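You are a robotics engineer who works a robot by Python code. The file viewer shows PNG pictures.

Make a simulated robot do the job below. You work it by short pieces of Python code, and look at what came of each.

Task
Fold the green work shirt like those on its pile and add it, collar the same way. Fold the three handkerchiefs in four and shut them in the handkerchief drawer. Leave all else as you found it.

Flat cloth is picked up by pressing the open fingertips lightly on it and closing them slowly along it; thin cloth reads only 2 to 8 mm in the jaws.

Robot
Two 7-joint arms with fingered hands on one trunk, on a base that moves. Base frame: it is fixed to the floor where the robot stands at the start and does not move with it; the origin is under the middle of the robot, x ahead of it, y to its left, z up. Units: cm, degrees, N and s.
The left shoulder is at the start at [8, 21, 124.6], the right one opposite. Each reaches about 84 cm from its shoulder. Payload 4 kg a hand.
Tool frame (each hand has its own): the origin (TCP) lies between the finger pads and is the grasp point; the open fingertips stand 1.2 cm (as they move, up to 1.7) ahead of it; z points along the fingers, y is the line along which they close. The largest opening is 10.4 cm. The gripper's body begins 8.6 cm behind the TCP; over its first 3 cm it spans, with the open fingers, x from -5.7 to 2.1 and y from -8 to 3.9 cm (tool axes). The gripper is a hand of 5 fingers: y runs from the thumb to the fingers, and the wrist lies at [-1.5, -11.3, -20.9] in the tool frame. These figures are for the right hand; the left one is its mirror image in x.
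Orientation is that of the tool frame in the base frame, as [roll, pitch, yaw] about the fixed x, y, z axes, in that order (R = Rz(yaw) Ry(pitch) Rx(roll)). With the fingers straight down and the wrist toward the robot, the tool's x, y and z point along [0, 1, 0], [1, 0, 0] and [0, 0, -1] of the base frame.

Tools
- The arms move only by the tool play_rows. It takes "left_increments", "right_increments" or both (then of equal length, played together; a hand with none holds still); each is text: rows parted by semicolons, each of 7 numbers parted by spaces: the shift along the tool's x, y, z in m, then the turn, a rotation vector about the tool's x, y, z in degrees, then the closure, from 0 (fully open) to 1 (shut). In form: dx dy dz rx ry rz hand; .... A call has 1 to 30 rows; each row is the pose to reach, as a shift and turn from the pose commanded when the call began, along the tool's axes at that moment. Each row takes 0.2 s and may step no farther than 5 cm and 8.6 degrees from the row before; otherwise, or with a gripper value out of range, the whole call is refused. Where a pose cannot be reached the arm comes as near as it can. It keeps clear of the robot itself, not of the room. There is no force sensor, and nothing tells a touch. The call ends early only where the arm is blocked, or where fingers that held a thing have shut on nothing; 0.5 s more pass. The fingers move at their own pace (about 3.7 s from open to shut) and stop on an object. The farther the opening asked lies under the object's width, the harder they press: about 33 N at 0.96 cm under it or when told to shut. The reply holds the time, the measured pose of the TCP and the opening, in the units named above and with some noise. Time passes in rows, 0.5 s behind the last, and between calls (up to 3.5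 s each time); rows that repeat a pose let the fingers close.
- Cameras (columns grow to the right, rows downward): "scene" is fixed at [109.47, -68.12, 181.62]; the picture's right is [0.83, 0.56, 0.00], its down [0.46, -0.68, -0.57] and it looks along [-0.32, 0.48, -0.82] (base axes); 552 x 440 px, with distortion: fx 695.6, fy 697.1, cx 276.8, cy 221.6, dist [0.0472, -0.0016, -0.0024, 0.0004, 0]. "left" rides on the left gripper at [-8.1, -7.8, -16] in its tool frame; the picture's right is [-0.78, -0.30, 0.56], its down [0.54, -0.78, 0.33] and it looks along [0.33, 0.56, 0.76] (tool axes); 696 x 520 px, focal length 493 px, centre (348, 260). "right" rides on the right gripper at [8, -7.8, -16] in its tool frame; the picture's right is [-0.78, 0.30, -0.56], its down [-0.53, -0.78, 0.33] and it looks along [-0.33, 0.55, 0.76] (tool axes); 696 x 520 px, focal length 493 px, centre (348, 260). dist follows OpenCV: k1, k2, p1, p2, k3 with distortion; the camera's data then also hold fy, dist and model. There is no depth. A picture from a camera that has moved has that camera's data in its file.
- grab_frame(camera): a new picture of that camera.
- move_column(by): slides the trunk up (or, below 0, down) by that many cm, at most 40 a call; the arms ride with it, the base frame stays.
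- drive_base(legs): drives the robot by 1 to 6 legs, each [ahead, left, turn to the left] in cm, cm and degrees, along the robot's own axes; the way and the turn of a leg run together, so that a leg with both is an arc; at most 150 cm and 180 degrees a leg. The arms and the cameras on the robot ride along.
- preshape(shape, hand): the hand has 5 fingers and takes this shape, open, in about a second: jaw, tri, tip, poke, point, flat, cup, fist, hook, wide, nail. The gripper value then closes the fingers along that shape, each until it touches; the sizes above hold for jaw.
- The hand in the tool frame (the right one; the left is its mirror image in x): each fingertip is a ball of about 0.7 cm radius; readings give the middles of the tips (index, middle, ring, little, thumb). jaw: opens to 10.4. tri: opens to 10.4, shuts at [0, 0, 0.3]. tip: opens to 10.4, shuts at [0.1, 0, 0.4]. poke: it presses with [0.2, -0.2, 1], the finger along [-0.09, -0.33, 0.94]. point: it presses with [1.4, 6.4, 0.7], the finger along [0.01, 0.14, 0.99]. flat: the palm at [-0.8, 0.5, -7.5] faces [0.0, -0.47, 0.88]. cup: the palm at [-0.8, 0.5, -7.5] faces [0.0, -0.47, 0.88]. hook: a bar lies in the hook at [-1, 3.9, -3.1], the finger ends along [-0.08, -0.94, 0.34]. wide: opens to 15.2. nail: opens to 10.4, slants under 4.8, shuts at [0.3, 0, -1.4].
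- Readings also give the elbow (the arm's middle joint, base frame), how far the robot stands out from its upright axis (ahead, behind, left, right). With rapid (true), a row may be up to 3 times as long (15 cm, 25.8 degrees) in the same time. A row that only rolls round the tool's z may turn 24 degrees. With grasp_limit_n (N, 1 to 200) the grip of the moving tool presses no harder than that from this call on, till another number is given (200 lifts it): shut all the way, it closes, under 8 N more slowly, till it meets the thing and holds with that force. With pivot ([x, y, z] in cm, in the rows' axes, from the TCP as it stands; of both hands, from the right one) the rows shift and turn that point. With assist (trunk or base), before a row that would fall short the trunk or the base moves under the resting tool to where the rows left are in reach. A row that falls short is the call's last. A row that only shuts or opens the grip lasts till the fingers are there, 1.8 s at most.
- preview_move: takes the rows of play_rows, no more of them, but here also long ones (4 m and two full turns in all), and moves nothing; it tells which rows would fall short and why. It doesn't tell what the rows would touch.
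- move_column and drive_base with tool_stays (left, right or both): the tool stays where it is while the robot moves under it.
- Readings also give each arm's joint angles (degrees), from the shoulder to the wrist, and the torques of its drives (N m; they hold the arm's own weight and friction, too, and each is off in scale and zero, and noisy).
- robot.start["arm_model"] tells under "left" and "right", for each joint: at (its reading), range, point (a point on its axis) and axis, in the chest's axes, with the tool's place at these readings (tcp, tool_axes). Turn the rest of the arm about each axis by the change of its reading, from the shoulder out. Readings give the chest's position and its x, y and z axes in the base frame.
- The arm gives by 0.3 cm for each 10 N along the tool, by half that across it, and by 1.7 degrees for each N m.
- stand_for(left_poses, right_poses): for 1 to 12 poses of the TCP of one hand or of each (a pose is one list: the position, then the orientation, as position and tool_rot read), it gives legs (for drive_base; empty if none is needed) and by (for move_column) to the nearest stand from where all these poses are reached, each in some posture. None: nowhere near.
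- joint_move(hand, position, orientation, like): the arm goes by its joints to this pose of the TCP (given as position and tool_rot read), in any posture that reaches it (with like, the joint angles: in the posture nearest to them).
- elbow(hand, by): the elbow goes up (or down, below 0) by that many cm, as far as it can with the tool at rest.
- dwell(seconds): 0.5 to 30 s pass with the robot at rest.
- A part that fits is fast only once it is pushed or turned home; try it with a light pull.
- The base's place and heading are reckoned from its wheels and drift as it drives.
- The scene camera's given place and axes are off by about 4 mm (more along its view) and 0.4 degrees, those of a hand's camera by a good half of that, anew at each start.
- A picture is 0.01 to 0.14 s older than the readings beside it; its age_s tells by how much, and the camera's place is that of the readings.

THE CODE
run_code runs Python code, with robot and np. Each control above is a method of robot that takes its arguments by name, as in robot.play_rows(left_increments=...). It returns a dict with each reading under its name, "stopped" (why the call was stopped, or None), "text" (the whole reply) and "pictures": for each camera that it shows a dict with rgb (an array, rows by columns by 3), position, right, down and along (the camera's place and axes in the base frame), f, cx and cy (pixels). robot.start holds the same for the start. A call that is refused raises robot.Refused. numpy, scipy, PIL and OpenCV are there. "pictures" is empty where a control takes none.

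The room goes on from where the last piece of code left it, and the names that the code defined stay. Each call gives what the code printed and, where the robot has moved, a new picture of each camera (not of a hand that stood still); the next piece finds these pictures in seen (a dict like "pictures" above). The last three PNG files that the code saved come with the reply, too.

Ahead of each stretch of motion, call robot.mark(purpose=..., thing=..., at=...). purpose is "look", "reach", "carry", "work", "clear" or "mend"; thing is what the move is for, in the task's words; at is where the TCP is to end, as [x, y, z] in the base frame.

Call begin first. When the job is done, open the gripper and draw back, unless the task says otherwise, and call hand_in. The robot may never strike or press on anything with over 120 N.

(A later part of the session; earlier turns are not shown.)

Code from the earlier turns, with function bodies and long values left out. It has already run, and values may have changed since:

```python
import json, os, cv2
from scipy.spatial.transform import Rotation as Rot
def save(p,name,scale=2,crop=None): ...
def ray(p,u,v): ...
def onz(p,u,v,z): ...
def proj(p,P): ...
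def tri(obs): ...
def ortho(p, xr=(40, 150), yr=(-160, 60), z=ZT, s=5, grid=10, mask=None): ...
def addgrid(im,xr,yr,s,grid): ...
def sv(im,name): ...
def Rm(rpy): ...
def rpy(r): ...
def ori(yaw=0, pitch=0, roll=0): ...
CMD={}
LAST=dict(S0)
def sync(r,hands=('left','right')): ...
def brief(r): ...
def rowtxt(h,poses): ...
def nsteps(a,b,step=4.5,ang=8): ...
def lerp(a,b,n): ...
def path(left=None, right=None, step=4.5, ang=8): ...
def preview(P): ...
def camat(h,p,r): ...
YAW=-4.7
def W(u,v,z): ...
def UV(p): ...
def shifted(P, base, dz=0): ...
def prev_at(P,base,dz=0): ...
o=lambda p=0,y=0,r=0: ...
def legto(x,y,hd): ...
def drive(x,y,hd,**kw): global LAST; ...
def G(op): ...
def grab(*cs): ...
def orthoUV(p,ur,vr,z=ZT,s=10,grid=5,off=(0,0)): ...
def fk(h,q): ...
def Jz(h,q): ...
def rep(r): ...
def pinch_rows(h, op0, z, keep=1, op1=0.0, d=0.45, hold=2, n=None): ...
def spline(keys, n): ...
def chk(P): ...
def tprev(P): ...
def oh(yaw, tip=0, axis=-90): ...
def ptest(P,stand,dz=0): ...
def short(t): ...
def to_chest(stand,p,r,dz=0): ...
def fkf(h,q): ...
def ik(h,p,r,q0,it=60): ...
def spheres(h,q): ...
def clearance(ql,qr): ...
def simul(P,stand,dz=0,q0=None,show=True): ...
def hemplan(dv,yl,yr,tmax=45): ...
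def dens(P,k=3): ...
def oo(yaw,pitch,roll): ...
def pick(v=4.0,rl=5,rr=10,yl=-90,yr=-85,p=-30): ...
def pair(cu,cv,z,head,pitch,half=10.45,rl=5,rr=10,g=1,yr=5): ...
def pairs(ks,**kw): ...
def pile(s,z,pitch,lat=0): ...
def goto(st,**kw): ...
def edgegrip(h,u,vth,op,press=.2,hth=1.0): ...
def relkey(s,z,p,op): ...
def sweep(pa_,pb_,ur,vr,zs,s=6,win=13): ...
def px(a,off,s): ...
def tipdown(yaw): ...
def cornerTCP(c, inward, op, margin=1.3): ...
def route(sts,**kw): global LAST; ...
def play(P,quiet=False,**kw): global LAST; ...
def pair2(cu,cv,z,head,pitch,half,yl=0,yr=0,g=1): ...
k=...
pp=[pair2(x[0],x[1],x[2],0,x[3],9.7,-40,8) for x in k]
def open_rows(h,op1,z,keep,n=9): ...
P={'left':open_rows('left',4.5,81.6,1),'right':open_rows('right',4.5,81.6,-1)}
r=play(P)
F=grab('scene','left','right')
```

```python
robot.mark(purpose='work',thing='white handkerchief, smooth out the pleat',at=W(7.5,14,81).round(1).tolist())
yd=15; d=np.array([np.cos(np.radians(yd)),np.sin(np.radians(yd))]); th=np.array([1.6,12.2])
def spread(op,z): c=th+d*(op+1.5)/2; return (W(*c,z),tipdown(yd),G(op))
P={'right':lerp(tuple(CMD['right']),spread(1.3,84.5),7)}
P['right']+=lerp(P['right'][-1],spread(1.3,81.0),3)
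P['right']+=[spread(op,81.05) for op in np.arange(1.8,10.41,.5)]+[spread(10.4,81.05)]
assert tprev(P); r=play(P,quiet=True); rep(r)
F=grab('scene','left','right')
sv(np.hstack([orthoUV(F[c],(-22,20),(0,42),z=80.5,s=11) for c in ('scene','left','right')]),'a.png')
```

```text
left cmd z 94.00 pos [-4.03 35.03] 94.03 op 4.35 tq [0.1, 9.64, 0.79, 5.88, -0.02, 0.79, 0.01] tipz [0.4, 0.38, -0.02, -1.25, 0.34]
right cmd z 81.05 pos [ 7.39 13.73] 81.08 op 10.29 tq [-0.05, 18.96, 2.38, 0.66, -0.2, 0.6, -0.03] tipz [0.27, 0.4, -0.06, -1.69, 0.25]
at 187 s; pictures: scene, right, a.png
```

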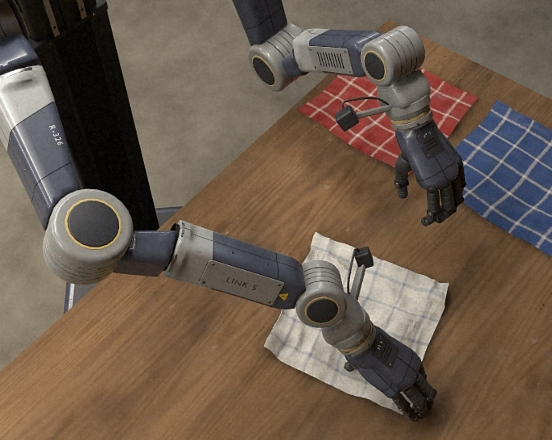

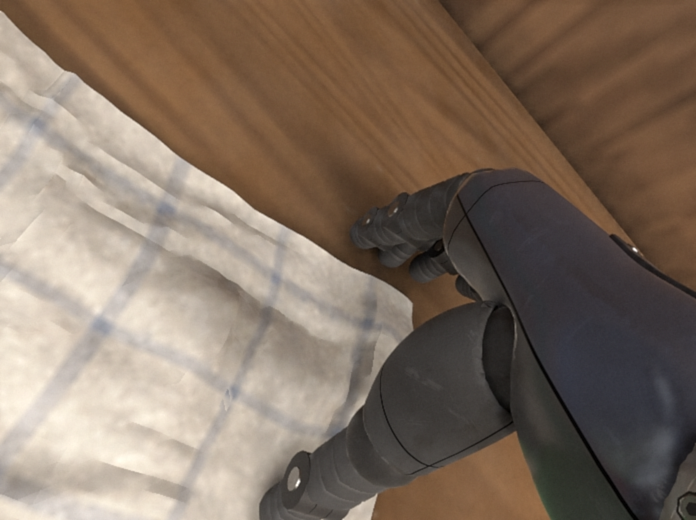

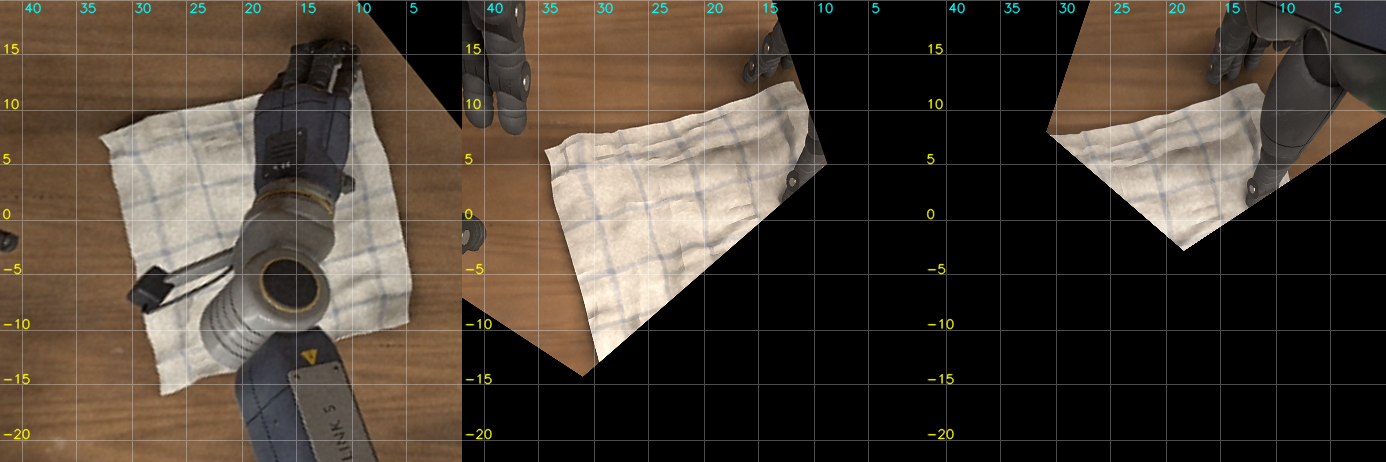

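```python
OPH=3.6
def frame(HL,HR,TL,TR):
    HL,HR,TL,TR=map(np.array,(HL,HR,TL,TR)); a=(HL+HR-TL-TR); a=a/np.linalg.norm(a); return a,np.array([-a[1],a[0]]),np.degrees(np.arctan2(a[1],a[0]))
def gpts(HL,HR,TL,TR):
    a,b,hd=frame(HL,HR,TL,TR); return np.array(HL)-3.0*a-2.8*b,np.array(HR)-3.0*a+2.8*b,hd
CW=[(6.3,34.4),(12.5,11.7),(-17.2,28.9),(-10.7,6.2)]
gl,gr,hd=gpts(*CW); print(gl,gr,hd)
robot.mark(purpose='reach',thing='white handkerchief, far corners',at=W(*gl,81).round(1).tolist())
sh=np.array([8.,0])
c=tuple(CMD['right'])
P=path(left=[(W(-4,34.5,93),tipdown(-17),G(4.5)),(W(*(gl-sh),88),tipdown(hd-45),G(OPH))],right=[(c[0]+[0,0,3],c[1],G(9.5)),(W(*(gr-sh),88),tipdown(hd+45),G(OPH))],step=2,ang=4.5)
print(len(P['left'])); assert tprev(P); r=play(P,quiet=True)
b0=UV(LAST['robot x, y, heading'])
r=route([(b0[0]+8,b0[1],LAST['robot x, y, heading'][2]-YAW)]); rep(r)
F=grab('scene','left','right')
sv(np.hstack([orthoUV(F[c],(-22,20),(0,42),z=80.4,s=11) for c in ('scene','left','right')]),'a.png')
```

```text
[ 4.02187328 30.98677006] [ 8.9379519 13.7375999] 13.254195957298423
12
t 191.7 stopped None base [40.49, -10.4, -4.8] chest [40.7, -10.14, 124.48]
  left [97.04, -5.51, 87.99] [178.9, -0.1, 53.8] open 3.69 q [4.1, 26.8, -15.3, 83.9, 19.8, -73.5, -19.5] elb [61.7, 10.7, 96.9]
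  right [100.58, -23.04, 88.03] [178.9, -0.1, 143.5] open 3.6 q [28.7, 70.8, -92.8, 58.8, 96.9, -44.8, -36.9] elb [69.3, -48.8, 114.7]
stand [-51.84  21.42] -0.1
left cmd z 87.99 pos [ 4.12 30.93] 87.99 op 3.69 tq [0.17, 9.45, 1.07, 6.7, 0.16, 0.68, 0.07] tipz [0.45, 0.44, 0.04, -1.3, 0.21]
right cmd z 88.03 pos [ 9.08 13.75] 88.03 op 3.6 tq [0.25, 17.57, 3.26, 2.32, 0.29, 0.7, 0.08] tipz [0.46, 0.3, 0.01, -1.25, 0.35]
at 192 s; pictures: scene, right, left, a.png
```

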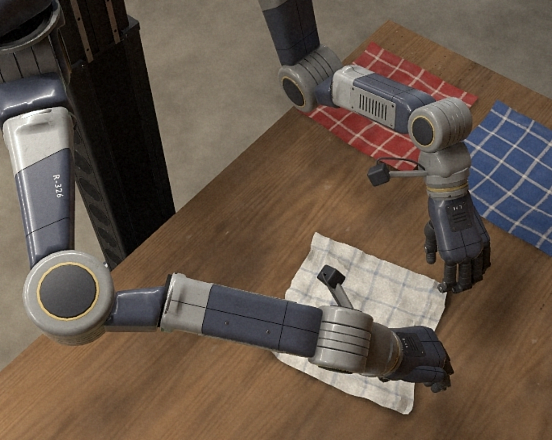

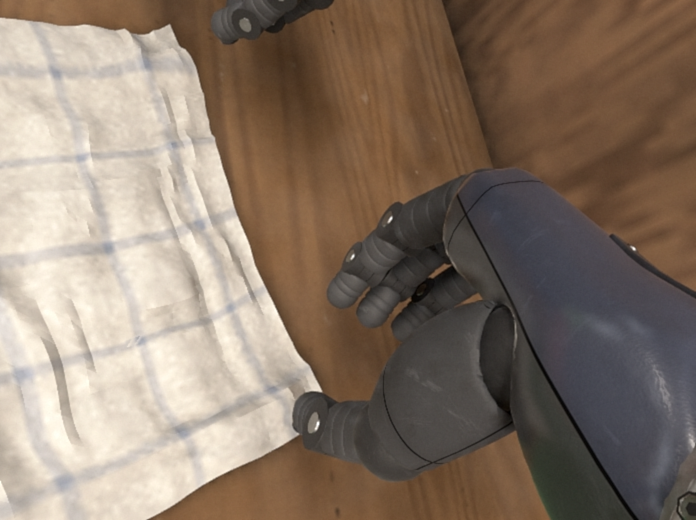

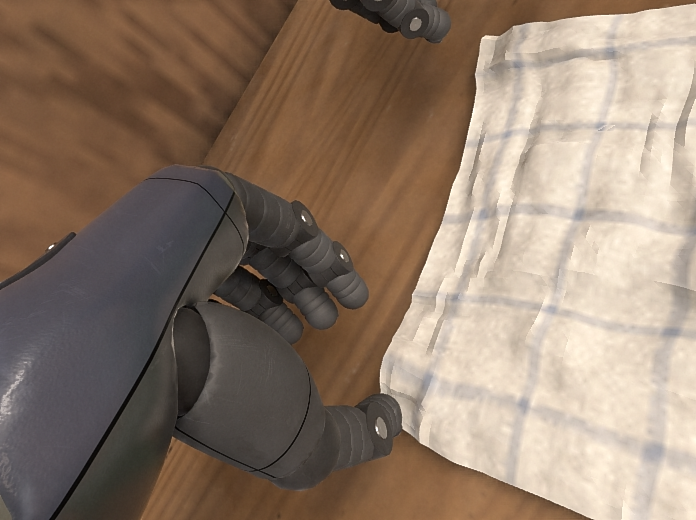

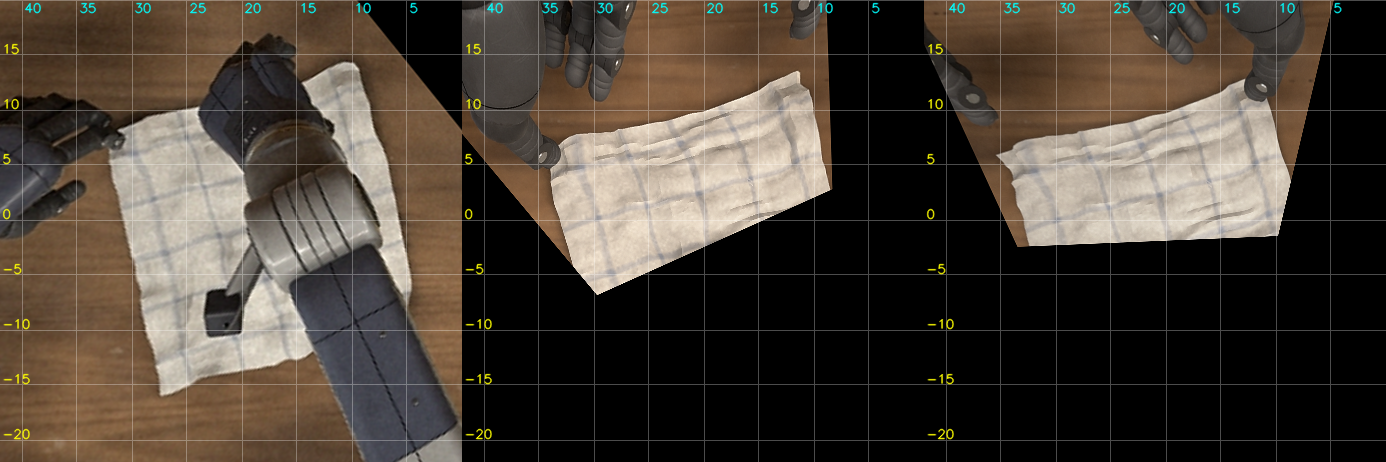

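```python
CW=[(6.3,34.4),(13.0,11.0),(-17.2,28.9),(-10.7,6.2)]
a_,b_,hd=frame(*CW); gl=np.array([4.3,31.3]); gr=np.array([9.0,13.3])
def down_on(gs,yaws,op,z=80.9):
    Q={h:[(W(*gs[h],z+1.6),tipdown(yaws[h]),G(op)),(W(*gs[h],z),tipdown(yaws[h]),G(op))] for h in gs}
    P=path(**Q,step=1.6); assert tprev(P); r=play(P,quiet=True); rep(r); return r
def close_to(shifts,op0,op1,tot0=None,d=.36,hold=0):
    # close from op0 to op1, shifting each TCP by its share of shifts[h] (bench frame)
    n=int(np.ceil((op0-op1)/d)); P={}
    for h,s in shifts.items():
        p0,r0,_=CMD[h]; dv=W(s[0],s[1],0)-W(0,0,0)
        P[h]=[(p0+dv*k/n,r0,G(op0+(op1-op0)*k/n)) for k in range(1,n+1)]; P[h]+=[P[h][-1]]*hold
    r=play(P,quiet=True); rep(r); return r
r=down_on({'left':gl,'right':gr},{'left':hd-45,'right':hd+45},OPH)
robot.mark(purpose='work',thing='white handkerchief, first fold',at=W(-14,27,83).round(1).tolist())
r=close_to({'left':-1.1*b_,'right':1.1*b_},OPH,1.3)
```

```text
left cmd z 80.90 pos [ 4.28 31.32] 81.25 op 3.72 tq [-0.68, 7.56, 0.46, 4.41, -0.05, 0.22, 0.0] tipz [0.45, 0.44, 0.04, -1.3, 0.21]
right cmd z 80.90 pos [ 8.99 13.3 ] 81.29 op 3.63 tq [-0.56, 13.31, 1.7, 1.41, 0.18, 0.15, -0.07] tipz [0.46, 0.3, 0.01, -1.25, 0.35]
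left cmd z 80.90 pos [ 4.62 30.24] 81.09 op 1.35 tq [-0.34, 7.58, 0.62, 5.26, 0.06, 0.08, -0.02] tipz [0.21, 0.25, 0.03, -1.25, -0.04]
right cmd z 80.90 pos [ 8.84 14.41] 81.04 op 1.2 tq [0.24, 14.76, 1.61, 2.23, 0.01, 0.18, 0.03] tipz [0.22, 0.21, 0.0, -1.2, -0.03]
at 195 s; pictures: scene, right, left
```

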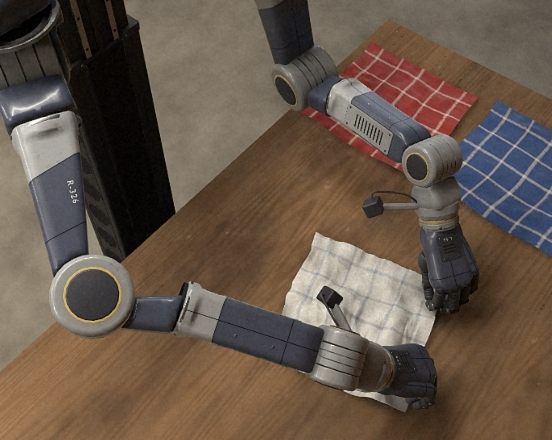

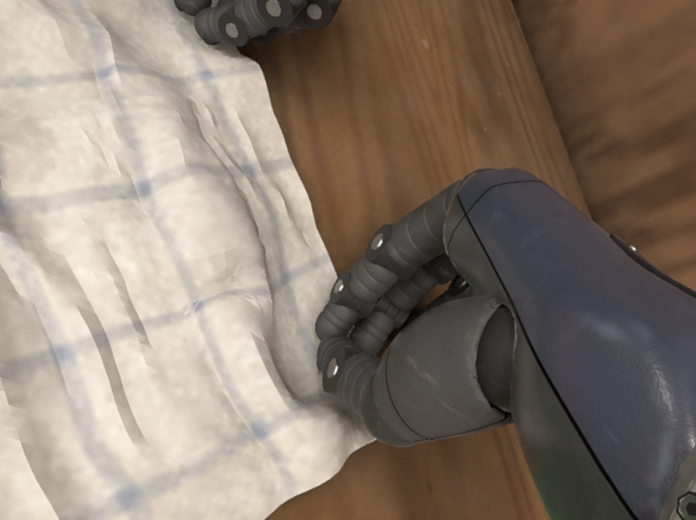

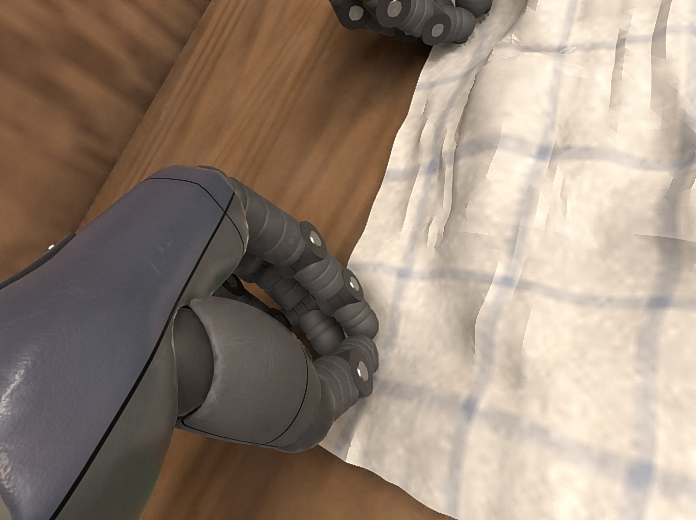

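```python
print(LAST['left_fingertips'],LAST['right_fingertips'])
F2=dict(seen)
sv(np.hstack([orthoUV(F[c],(-5,17),(7,37),z=80.3,s=22) for c in ('left','right')]),'a.png')
sv(np.hstack([orthoUV(F2[c],(-5,17),(7,37),z=80.3,s=22) for c in ('left','right')]),'b.png')
```

```text
[[-0.6, 0.93, 0.21], [1.08, 1.2, 0.25], [2.78, 1.0, 0.03], [4.23, 1.23, -1.25], [-0.1, -0.23, -0.04]] [[0.57, 0.79, 0.22], [-1.09, 1.13, 0.21], [-2.72, 0.89, 0.0], [-4.35, 1.07, -1.2], [0.13, -0.41, -0.03]]
at 195 s; pictures: a.png, b.png
```

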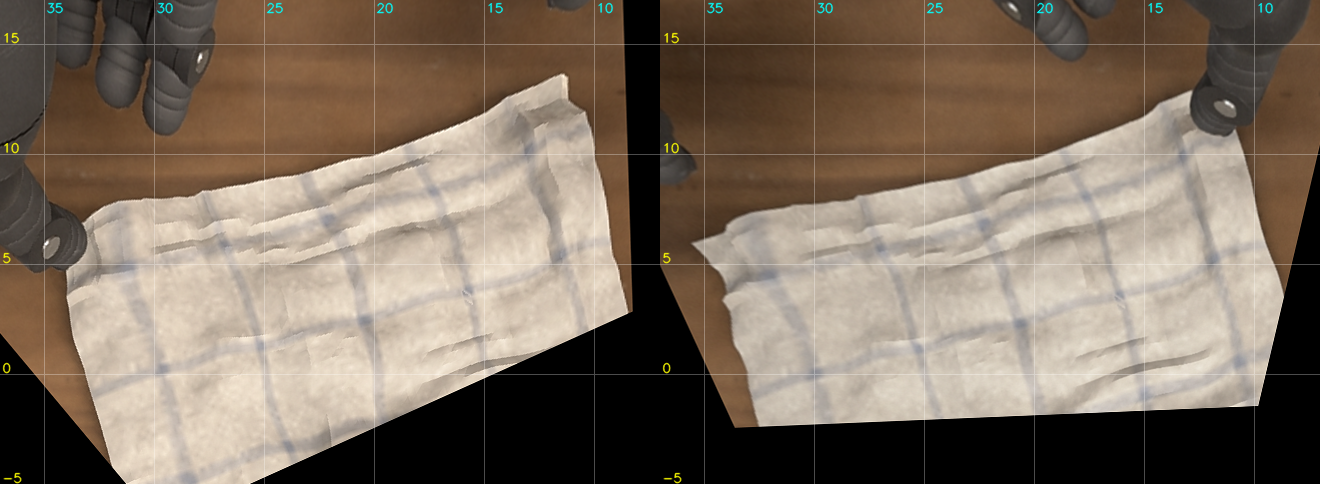

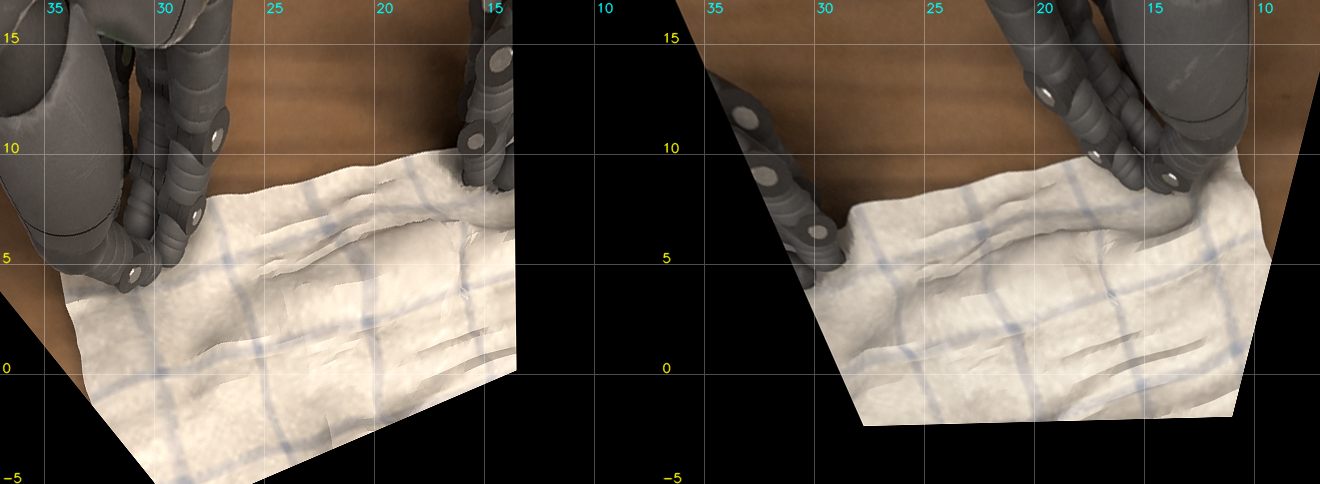

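```python
robot.mark(purpose='mend',thing='white handkerchief, far corners',at=W(3,31,81).round(1).tolist())
TOE=20; OPH=3.8
def hy(yaw): a=np.radians(yaw); return np.array([np.cos(a),np.sin(a)])
fl=np.array([6.9,30.3]); fr=np.array([10.7,14.2])     # finger spots, just inside the far edge
yl,yr=hd-TOE,hd+TOE
gl=fl-hy(yl)*(OPH+1.5)/2; gr=fr-hy(yr)*(OPH+1.5)/2; print(gl,gr,'thumbs',gl-hy(yl)*2.65,gr-hy(yr)*2.65)
CMD['left'][2]=G(1.3); CMD['right'][2]=G(1.3)
P={}
for h,g,y in (('left',gl,yl),('right',gr,yr)):
    c=tuple(CMD[h]); up=(c[0]+[0,0,1.8],c[1],G(2.2))
    P[h]=lerp(c,up,2)+lerp(up,(W(*g,83),tipdown(y),G(OPH)),5)
assert tprev(P); r=play(P,quiet=True); rep(r); print(r['left_fingertips'],r['right_fingertips'])
F=grab('left','right')
sv(np.hstack([orthoUV(F[c],(-5,17),(7,37),z=80.3,s=22) for c in ('left','right')]),'a.png')
```

```text
[ 4.27383183 30.65459943] [ 8.46030635 12.78357056] thumbs [ 1.64766366 31.00919885] [ 6.2206127  11.36714112]
left cmd z 83.00 pos [ 4.31 30.67] 83.03 op 3.63 tq [0.15, 8.88, 0.74, 6.91, -0.1, 0.79, -0.06] tipz [0.33, 0.43, -0.01, -1.24, 0.27]
right cmd z 83.00 pos [ 8.5  12.76] 83.02 op 3.69 tq [0.19, 16.59, 3.55, 2.13, -0.04, 0.68, -0.02] tipz [0.43, 0.42, 0.01, -1.21, 0.29]
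[[-0.6, 2.62, 0.33], [1.16, 2.53, 0.43], [2.8, 2.58, -0.01], [4.31, 2.79, -1.24], [0.03, -2.65, 0.27]] [[0.62, 2.66, 0.43], [-1.13, 2.52, 0.42], [-2.86, 2.77, 0.01], [-4.29, 2.76, -1.21], [0.0, -2.69, 0.29]]
at 197 s; pictures: scene, right, left, a.png
```

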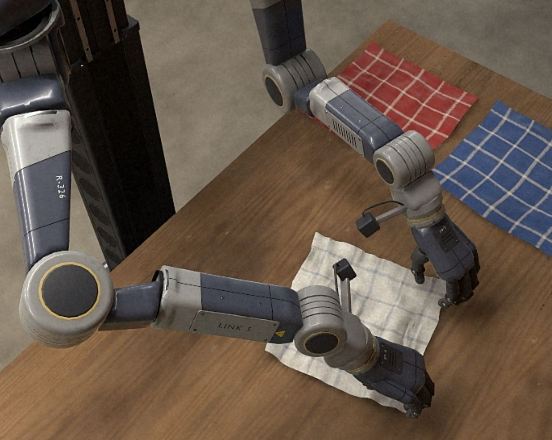

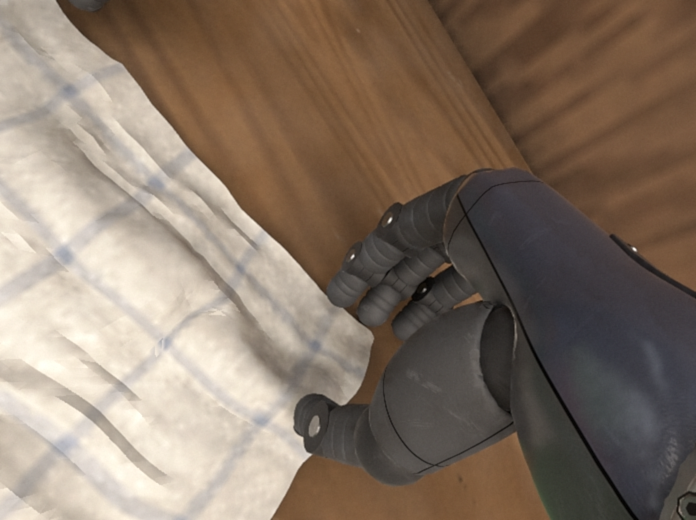

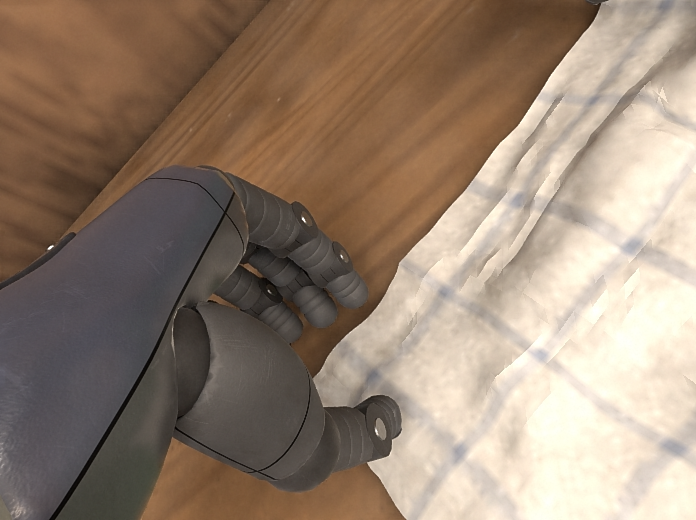

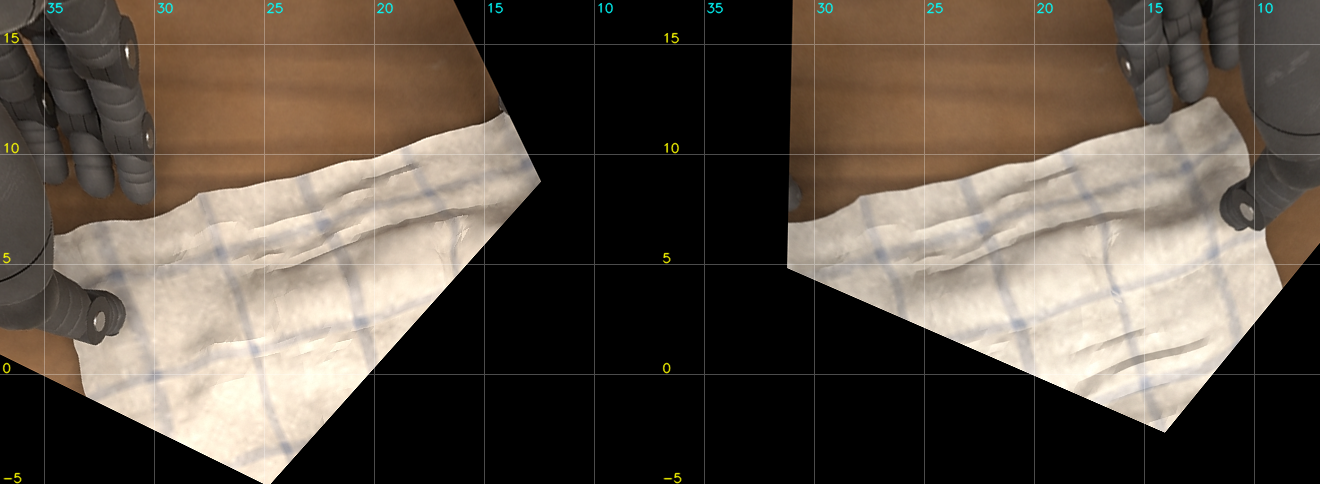

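```python
fl=np.array([6.1,30.6]); gl=fl-hy(yl)*(OPH+1.5)/2
P={'left':lerp(tuple(CMD['left']),(W(*gl,81.05),tipdown(yl),G(OPH)),2),'right':lerp(tuple(CMD['right']),(W(*gr,81.05),tipdown(yr),G(OPH)),2)}
r=play(P,quiet=True)
def tips(r):
    print(' | '.join(f"{h[0]} op {r[h+'_opening']} z {r[h+'_position'][2]} i {r[h+'_fingertips'][0][1:]} m {r[h+'_fingertips'][1][1:]} t {r[h+'_fingertips'][4][1:]}" for h in ('left','right')))
tips(r)
ims=[]
for op in (3.3,2.8,2.3):
    P={}
    for h,y in (('left',yl),('right',yr)):
        p,r_,g=CMD[h]; P[h]=[(p-(W(*hy(y),0)-W(0,0,0))*.25,r_,G(op))]
    r=play(P,quiet=True); tips(r)
    D=grab('left','right'); ims.append(np.hstack([D['left']['rgb'][180:480,230:530],D['right']['rgb'][180:480,170:470]]))
sv(cv2.resize(np.vstack(ims),None,fx=1.5,fy=1.5),'a.png')
```

```text
l op 3.66 z 81.26 i [2.62, 0.33] m [2.53, 0.43] t [-2.65, 0.27] | r op 3.72 z 81.27 i [2.66, 0.43] m [2.52, 0.42] t [-2.69, 0.29]
l op 2.82 z 81.09 i [1.57, 0.21] m [2.13, 0.23] t [-1.01, 0.06] | r op 3.06 z 81.13 i [1.78, 0.3] m [2.18, 0.24] t [-1.67, 0.06]
l op 2.61 z 81.13 i [1.7, 0.33] m [2.05, 0.27] t [-0.96, 0.04] | r op 2.61 z 81.26 i [2.07, 0.42] m [2.12, 0.29] t [-1.9, 0.35]
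l op 1.92 z 81.19 i [1.59, 0.25] m [1.81, 0.39] t [-1.2, 0.21] | r op 1.83 z 81.06 i [1.11, 0.19] m [1.62, 0.22] t [-0.29, -0.15]
at 201 s; pictures: scene, right, left, a.png
```

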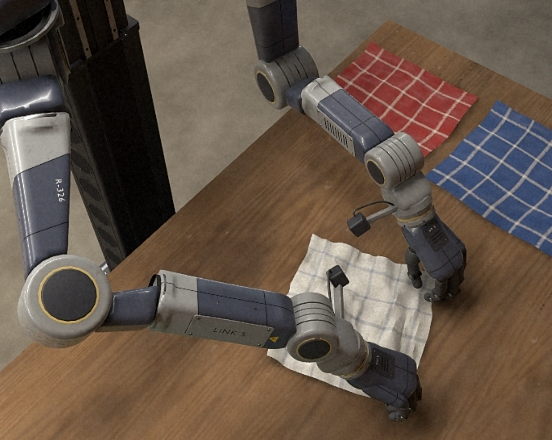

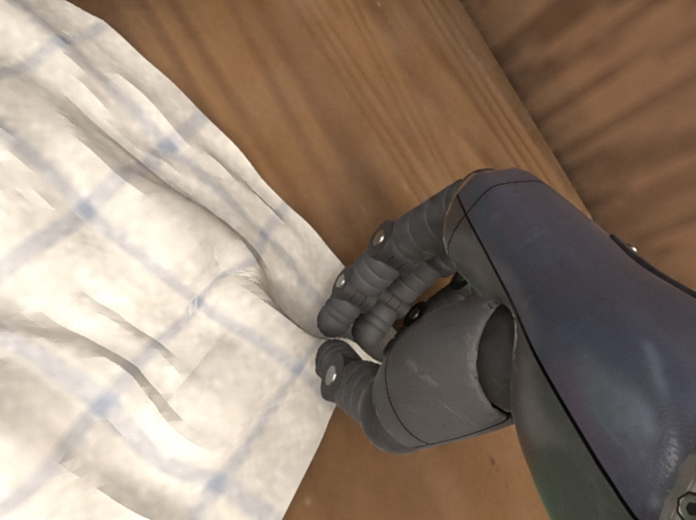

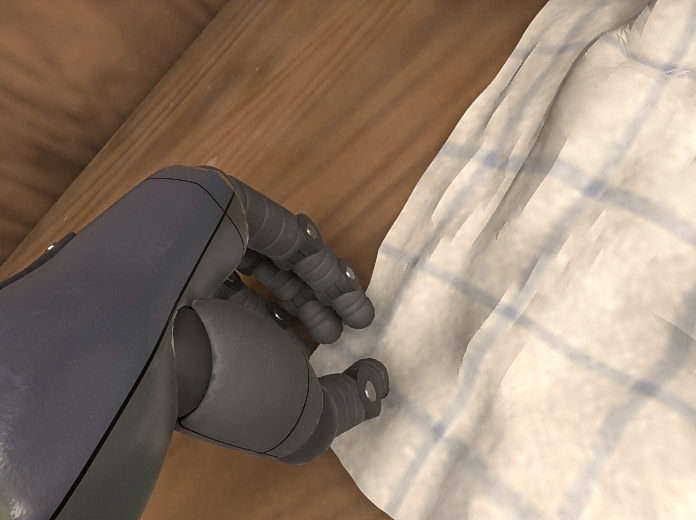

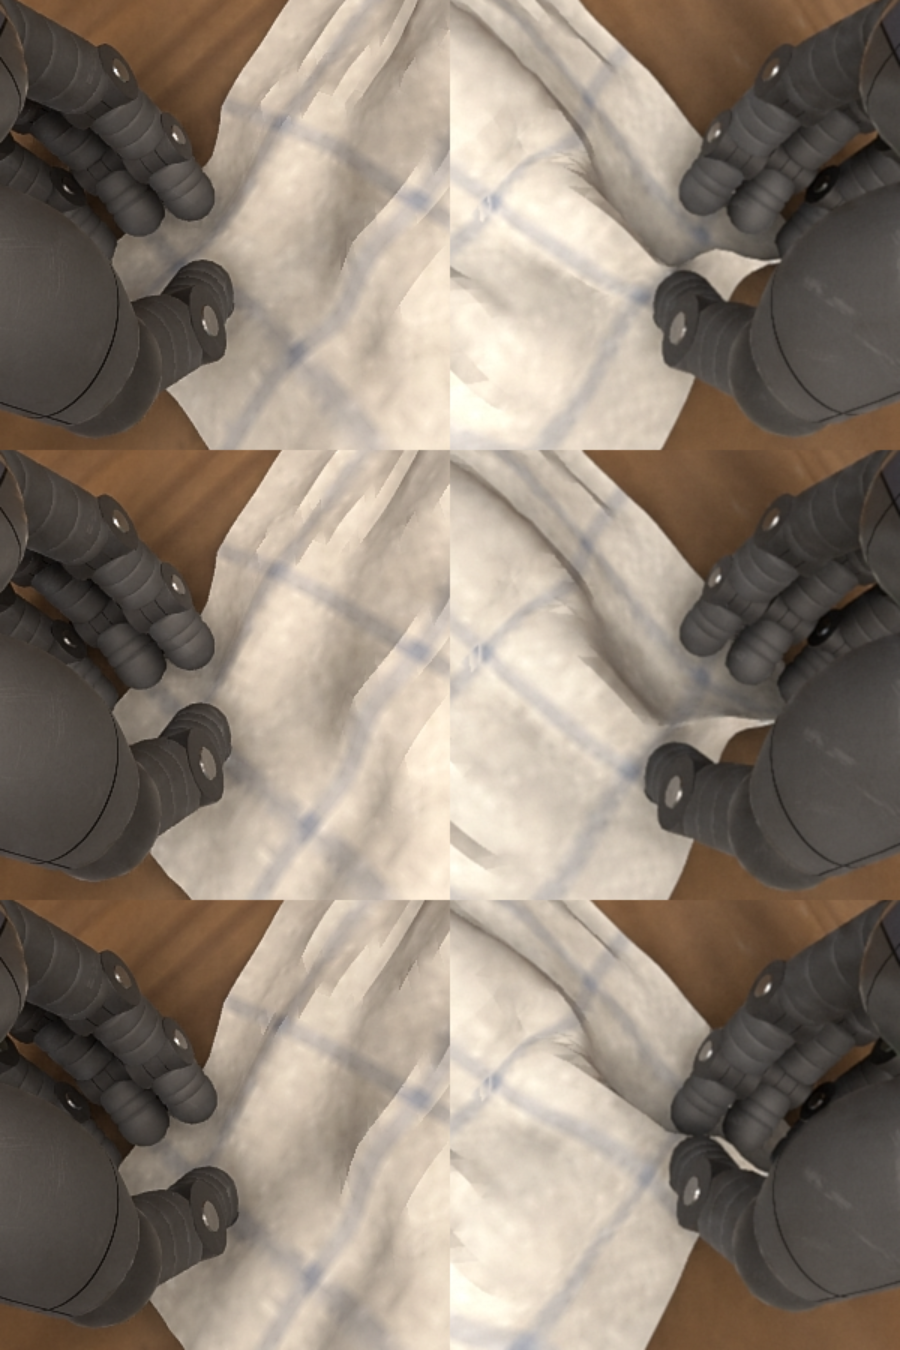

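```python
OPL=4.6
c=tuple(CMD['left']); cr=tuple(CMD['right'])
f0=UV(c[0])+hy(yl)*1.7; print('left fingers at',f0)
gl=f0-hy(yl)*(OPL+1.5)/2
up=(c[0]+[0,0,1.6],c[1],G(2.6))
P={'left':lerp(c,up,2)+lerp(up,(W(*gl,82.8),ori(YAW+yl,3.5),G(OPL)),4),'right':[(cr[0],cr[1],G(x)) for x in (1.8,1.3,.8,.3,0,0)]}
r=play(P,quiet=True); tips(r)
F=grab('left','right')
sv(np.hstack([orthoUV(F[c_],(-5,17),(7,37),z=80.3,s=22) for c_ in ('left','right')]),'a.png')
```

```text
left fingers at [ 4.41471166 30.82252112]
l op 4.62 z 82.8 i [3.0, 0.39] m [3.03, 0.39] t [-3.11, 0.2] | r op 0.0 z 81.28 i [0.56, 0.51] m [0.23, 0.3] t [1.11, -0.22]
at 204 s; pictures: scene, right, left, a.png
```

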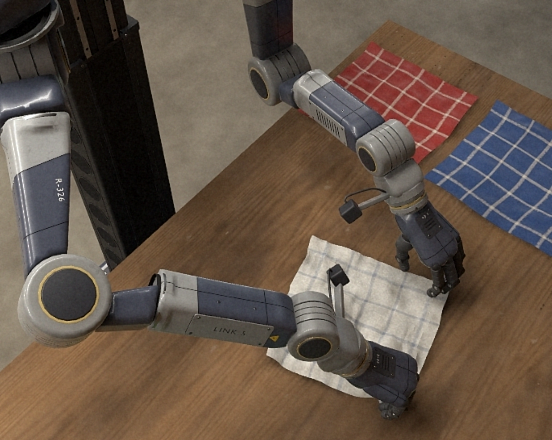

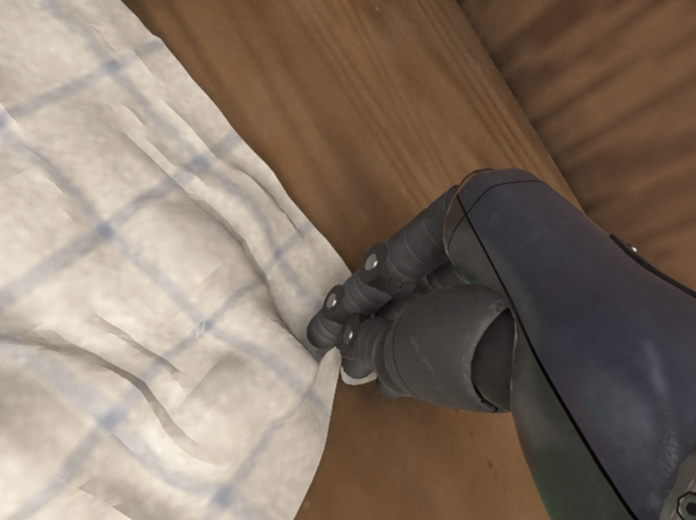

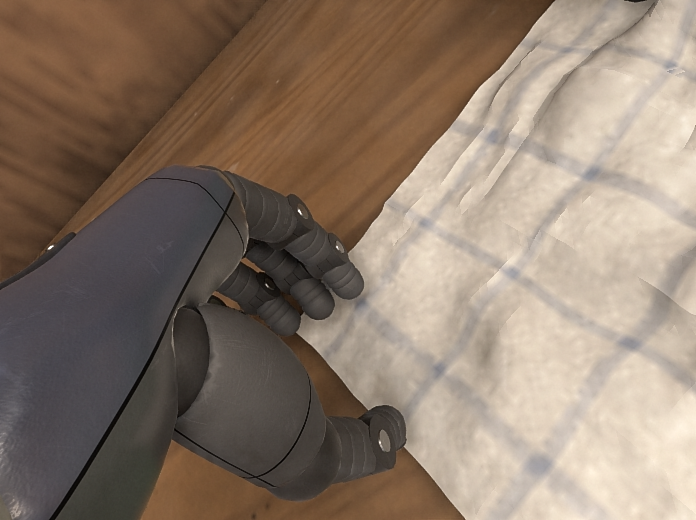

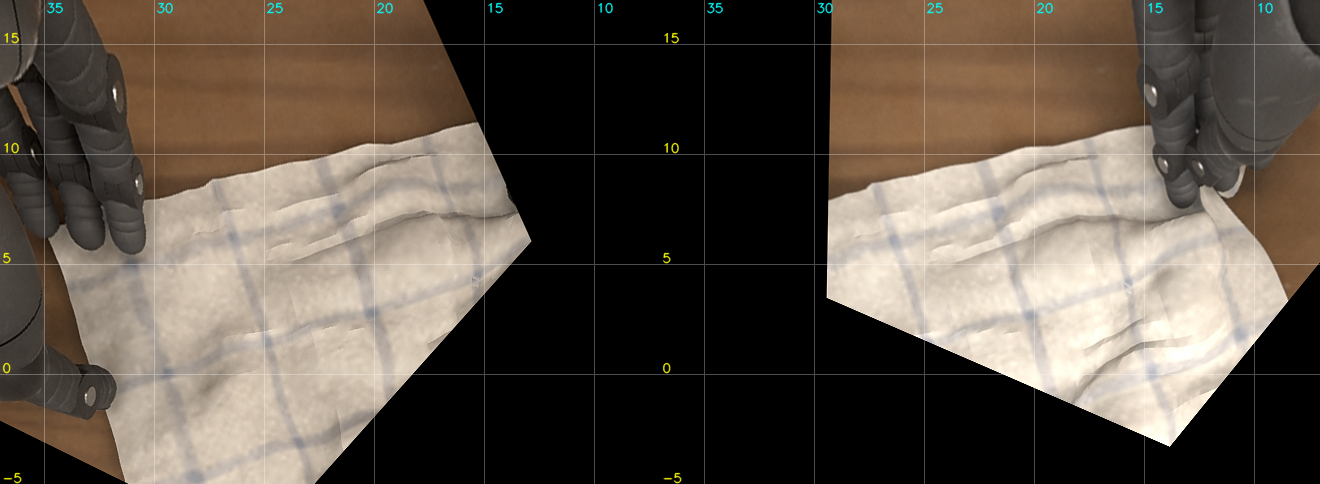

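```python
gl=np.array([6.5,30.5])-hy(yl)*(OPL+1.5)/2
c=tuple(CMD['left']); rl_=ori(YAW+yl,3.0)
P={'left':[(W(*gl,82.4),rl_,G(OPL)),(W(*gl,81.4),rl_,G(OPL)),(W(*gl,80.8),rl_,G(OPL))]}
r=play(P,quiet=True,grasp_limit_n=10); tips(r)
r=play({'left':pinch_rows('left',OPL,80.8,keep=-.5,op1=1.7,d=.33,hold=0)},quiet=True); tips(r)
```

```text
l op 4.68 z 81.42 i [3.0, 0.39] m [3.03, 0.39] t [-3.09, 0.35] | r op 0.0 z 81.22 i [0.23, 0.39] m [-0.06, 0.36] t [1.22, -0.15]
l op 1.71 z 81.02 i [1.07, 0.17] m [1.52, 0.23] t [-0.43, -0.13] | r op 0.0 z 81.22 i [0.23, 0.39] m [-0.06, 0.36] t [1.22, -0.15]
at 209 s; pictures: scene, left
```

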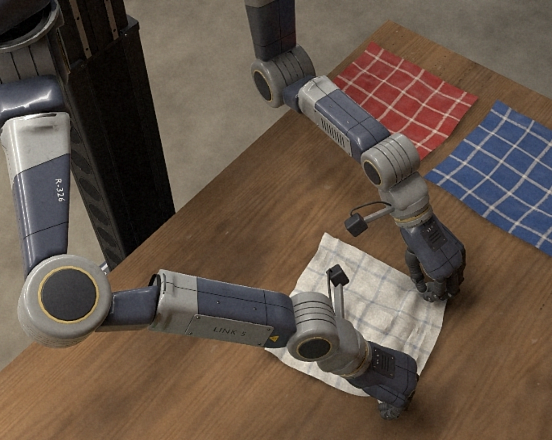

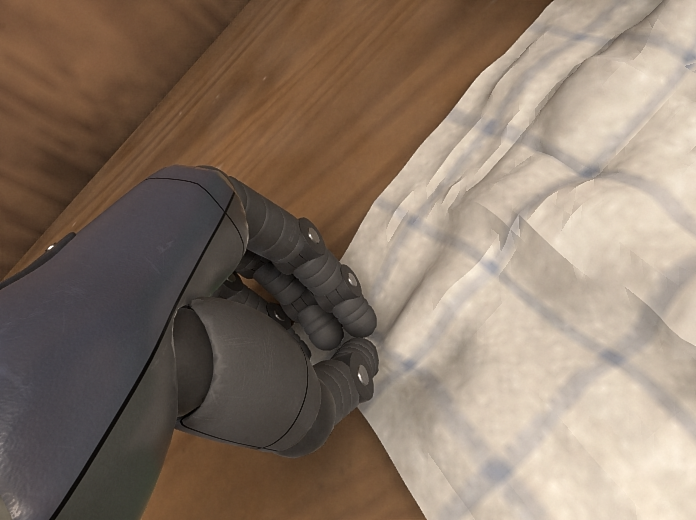

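```python
c=tuple(CMD['left'])
r=play({'left':[(c[0],c[1],G(x)) for x in (1.1,.5,0,0)]},quiet=True); tips(r)
ul,vl=UV(CMD['left'][0]); ur,vr=UV(CMD['right'][0]); print(ul,vl,ur,vr)
P=path(left=[(W(*(np.array([ul,vl])-.8*a_),84),ori(YAW+yl,3),1)],right=[(W(*(np.array([ur,vr])-.8*a_),84),ori(YAW+yr,3),1)],step=.8)
r=play(P,quiet=True); tips(r)
```

```text
l op 0.84 z 81.07 i [0.9, 0.36] m [1.07, 0.23] t [0.03, -0.03] | r op 0.0 z 81.22 i [0.23, 0.39] m [-0.06, 0.36] t [1.22, -0.15]
2.76 31.01 7.83 12.38
l op 0.57 z 83.96 i [0.9, 0.36] m [0.9, 0.35] t [0.03, -0.03] | r op 0.0 z 84.0 i [0.23, 0.39] m [0.05, 0.46] t [1.04, -0.12]
at 214 s; pictures: scene, right, left
```

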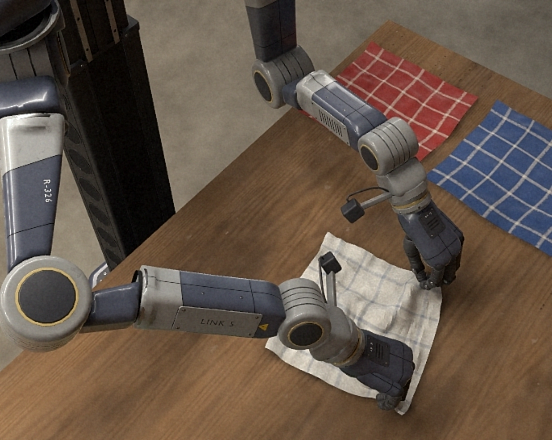

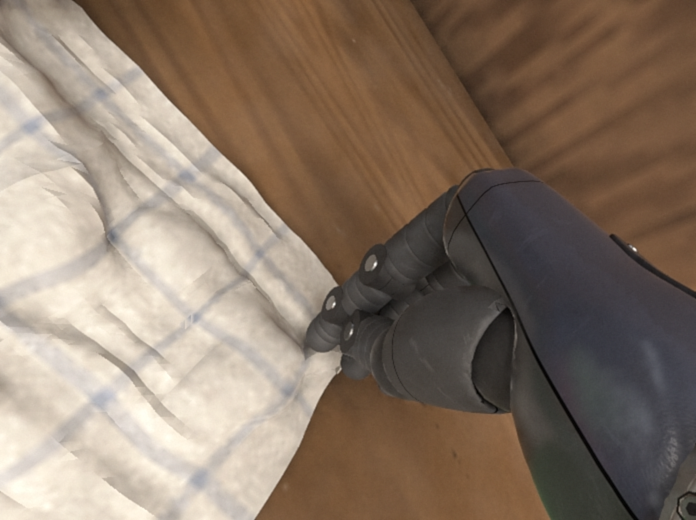

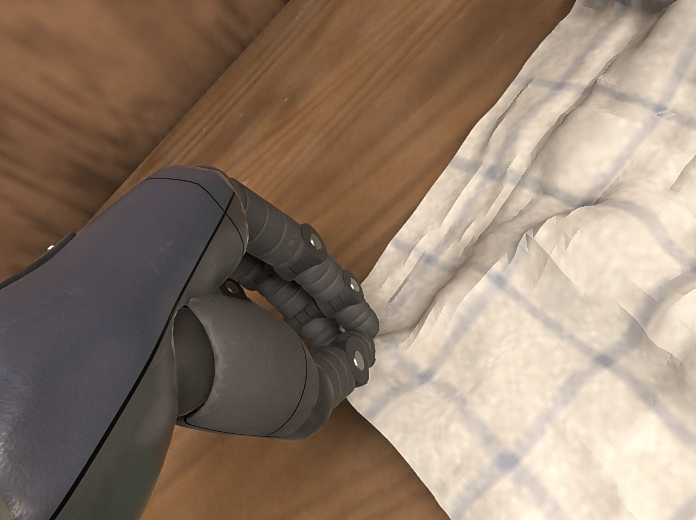

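```python
OFF=np.array([-1.4,1.5])
def sUV(p,u,v,z=80.3): return UV(onz(p,u,v,z))+OFF
S=seen['scene']; TL,TR=sUV(S,328,232),sUV(S,265,343); print(TL,TR,np.linalg.norm(TL-TR))
b_=(TL-TR)/np.linalg.norm(TL-TR); a_=np.array([b_[1],-b_[0]]); hd=np.degrees(np.arctan2(a_[1],a_[0])); print(hd)
pl,pr=UV(CMD['left'][0]),UV(CMD['right'][0]); print('a,b of pinches',(pl-TL)@a_,(pl-TL)@b_,(pr-TR)@a_,(pr-TR)@b_)
def tilt(r,deg,head): return Rot.from_rotvec(Rot.from_euler('z',YAW+head,degrees=True).apply([0,-1,0])*np.radians(deg))*r
def foldarc(ends,head,t1,hmax,zend=83,n=14):
    P={}
    for h,e in ends.items():
        p0,r0,g=CMD[h]; s=UV(p0); e=np.array(e)
        ks=[(0,p0[2]),(.2,p0[2]+(hmax-p0[2])*.7),(.5,hmax),(.8,zend+(hmax-zend)*.7),(1,zend)]
        k=spline(ks,n); P[h]=[(W(*(s+(e-s)*x[0]),x[1]),tilt(r0,t1*(i+1)/n,head),g) for i,x in enumerate(k)]
    return P
el=TL+3.9*a_+((pl-TL)@b_)*b_; er=TR+4.1*a_+((pr-TR)@b_)*b_
P=foldarc({'left':el,'right':er},hd,40,87.3)
chk(P); print(tprev(P))
```

```text
[-15.58  30.26] [-10.84   6.92] 23.816448097900746
11.47978112524207
a,b of pinches 17.324144990216563 -2.9264313349119155 18.584937526390203 1.623667804747448
left max step 1.25 max turn 2.86 min z 83.0
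right max step 1.34 max turn 2.86 min z 83.0
True
at 216 s; pictures: scene
```

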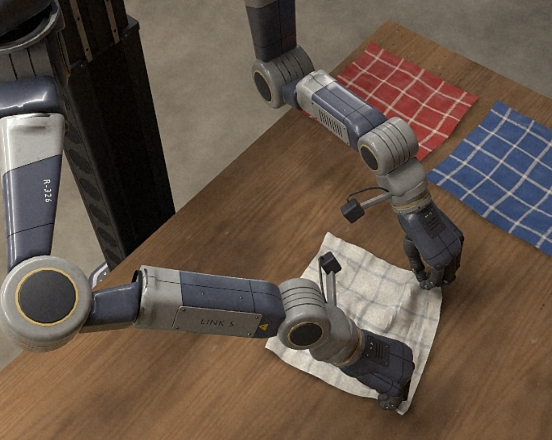

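```python
robot.mark(purpose='work',thing='white handkerchief, first fold',at=W(*el,83).round(1).tolist())
el=TL+4.6*a_+((pl-TL)@b_)*b_; er=TR+4.2*a_+((pr-TR)@b_)*b_
P=foldarc({'left':el,'right':er},hd,42,86.8,zend=82.8)
assert tprev(P); r=play(P,quiet=True); tips(r)
F=grab('scene','left','right')
save(F['scene'],'a.png',4,(230,190,450,410))
```

```text
l op 0.57 z 82.74 i [0.9, 0.36] m [0.9, 0.35] t [0.03, -0.03] | r op 0.0 z 82.74 i [0.25, 0.36] m [-0.03, 0.42] t [0.1, -0.2]
at 222 s; pictures: scene, right, left, a.png
```

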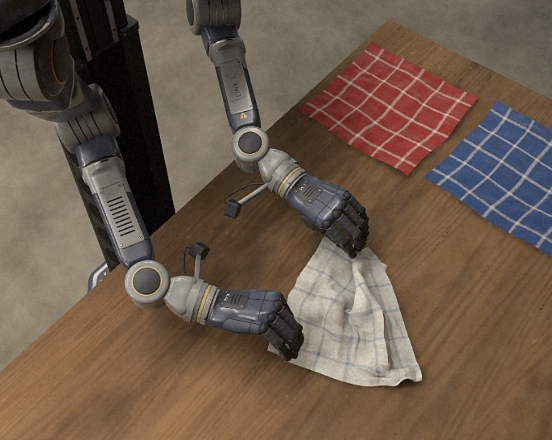

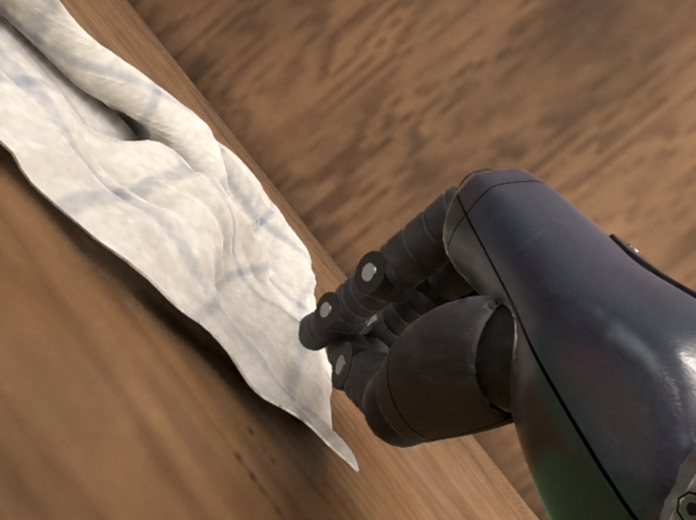

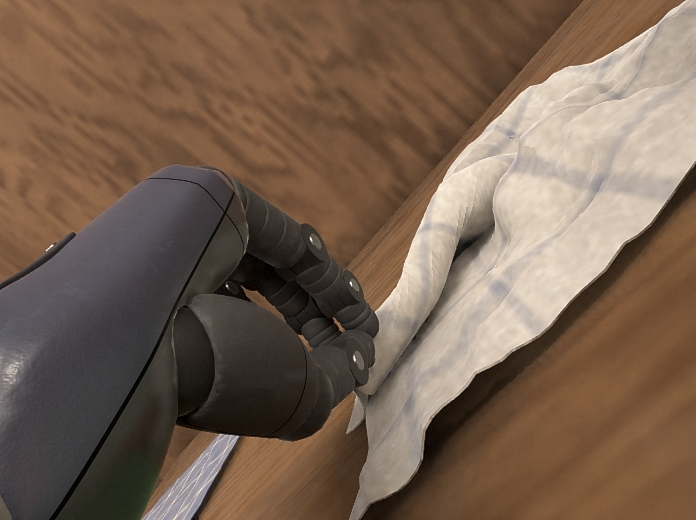

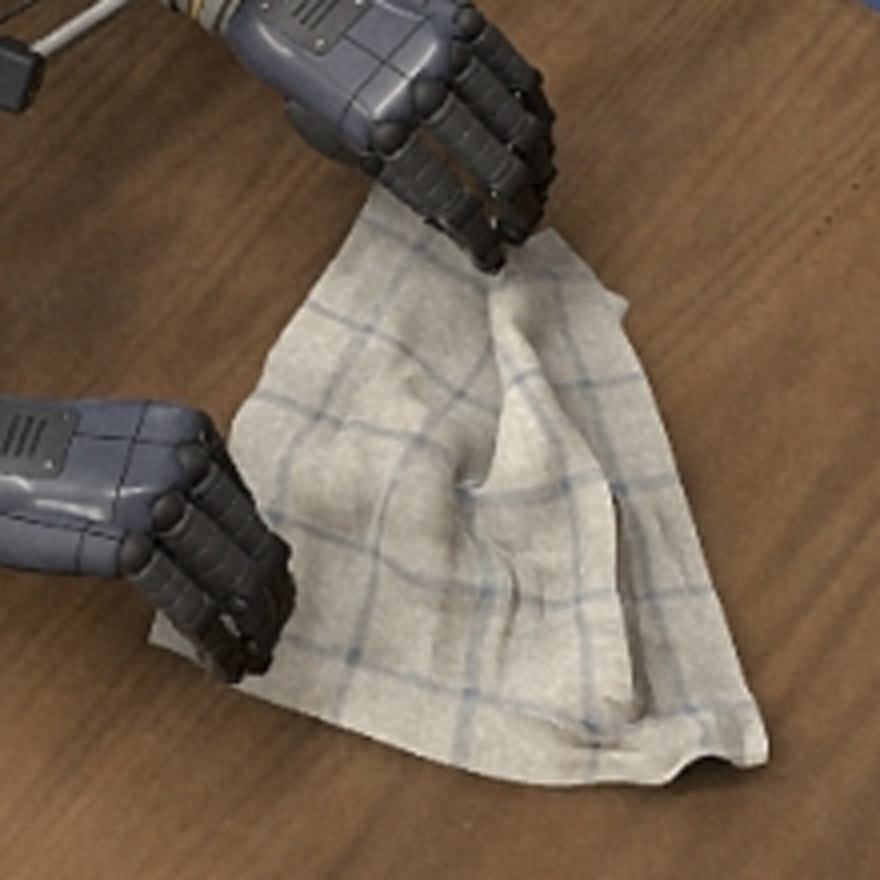

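```python
robot.mark(purpose='mend',thing='white handkerchief, lost corner',at=W(8,13,81).round(1).tolist())
OPR=5.0
P=foldarc({'left':pl+1.6*a_},hd,-42,86,zend=83,n=12)
c=tuple(CMD['right']); mid=(W(-2,11,88),tilt(ori(YAW+yr,1.5),20,hd),G(3))
P['right']=lerp(c,mid,6)+lerp(mid,(W(7.5,12.8,86),ori(YAW+yr,1.5),G(OPR)),6)
chk(P); assert tprev(P); r=play(P,quiet=True); tips(r)
F=grab('scene','left','right')
sv(np.hstack([orthoUV(F[c],(-22,20),(0,42),z=80.4,s=11) for c in ('scene','left','right')]),'a.png')
sv(orthoUV(F['right'],(-3,17),(4,28),z=80.3,s=30),'b.png')
```

```text
left max step 1.54 max turn 3.5 min z 83.0
right max step 1.65 max turn 3.9 min z 83.67
l op 0.57 z 82.86 i [0.9, 0.36] m [0.9, 0.35] t [0.03, -0.03] | r op 4.8 z 86.01 i [3.21, 0.39] m [3.17, 0.45] t [-3.3, 0.3]
at 225 s; pictures: scene, right, left, a.png, b.png
```

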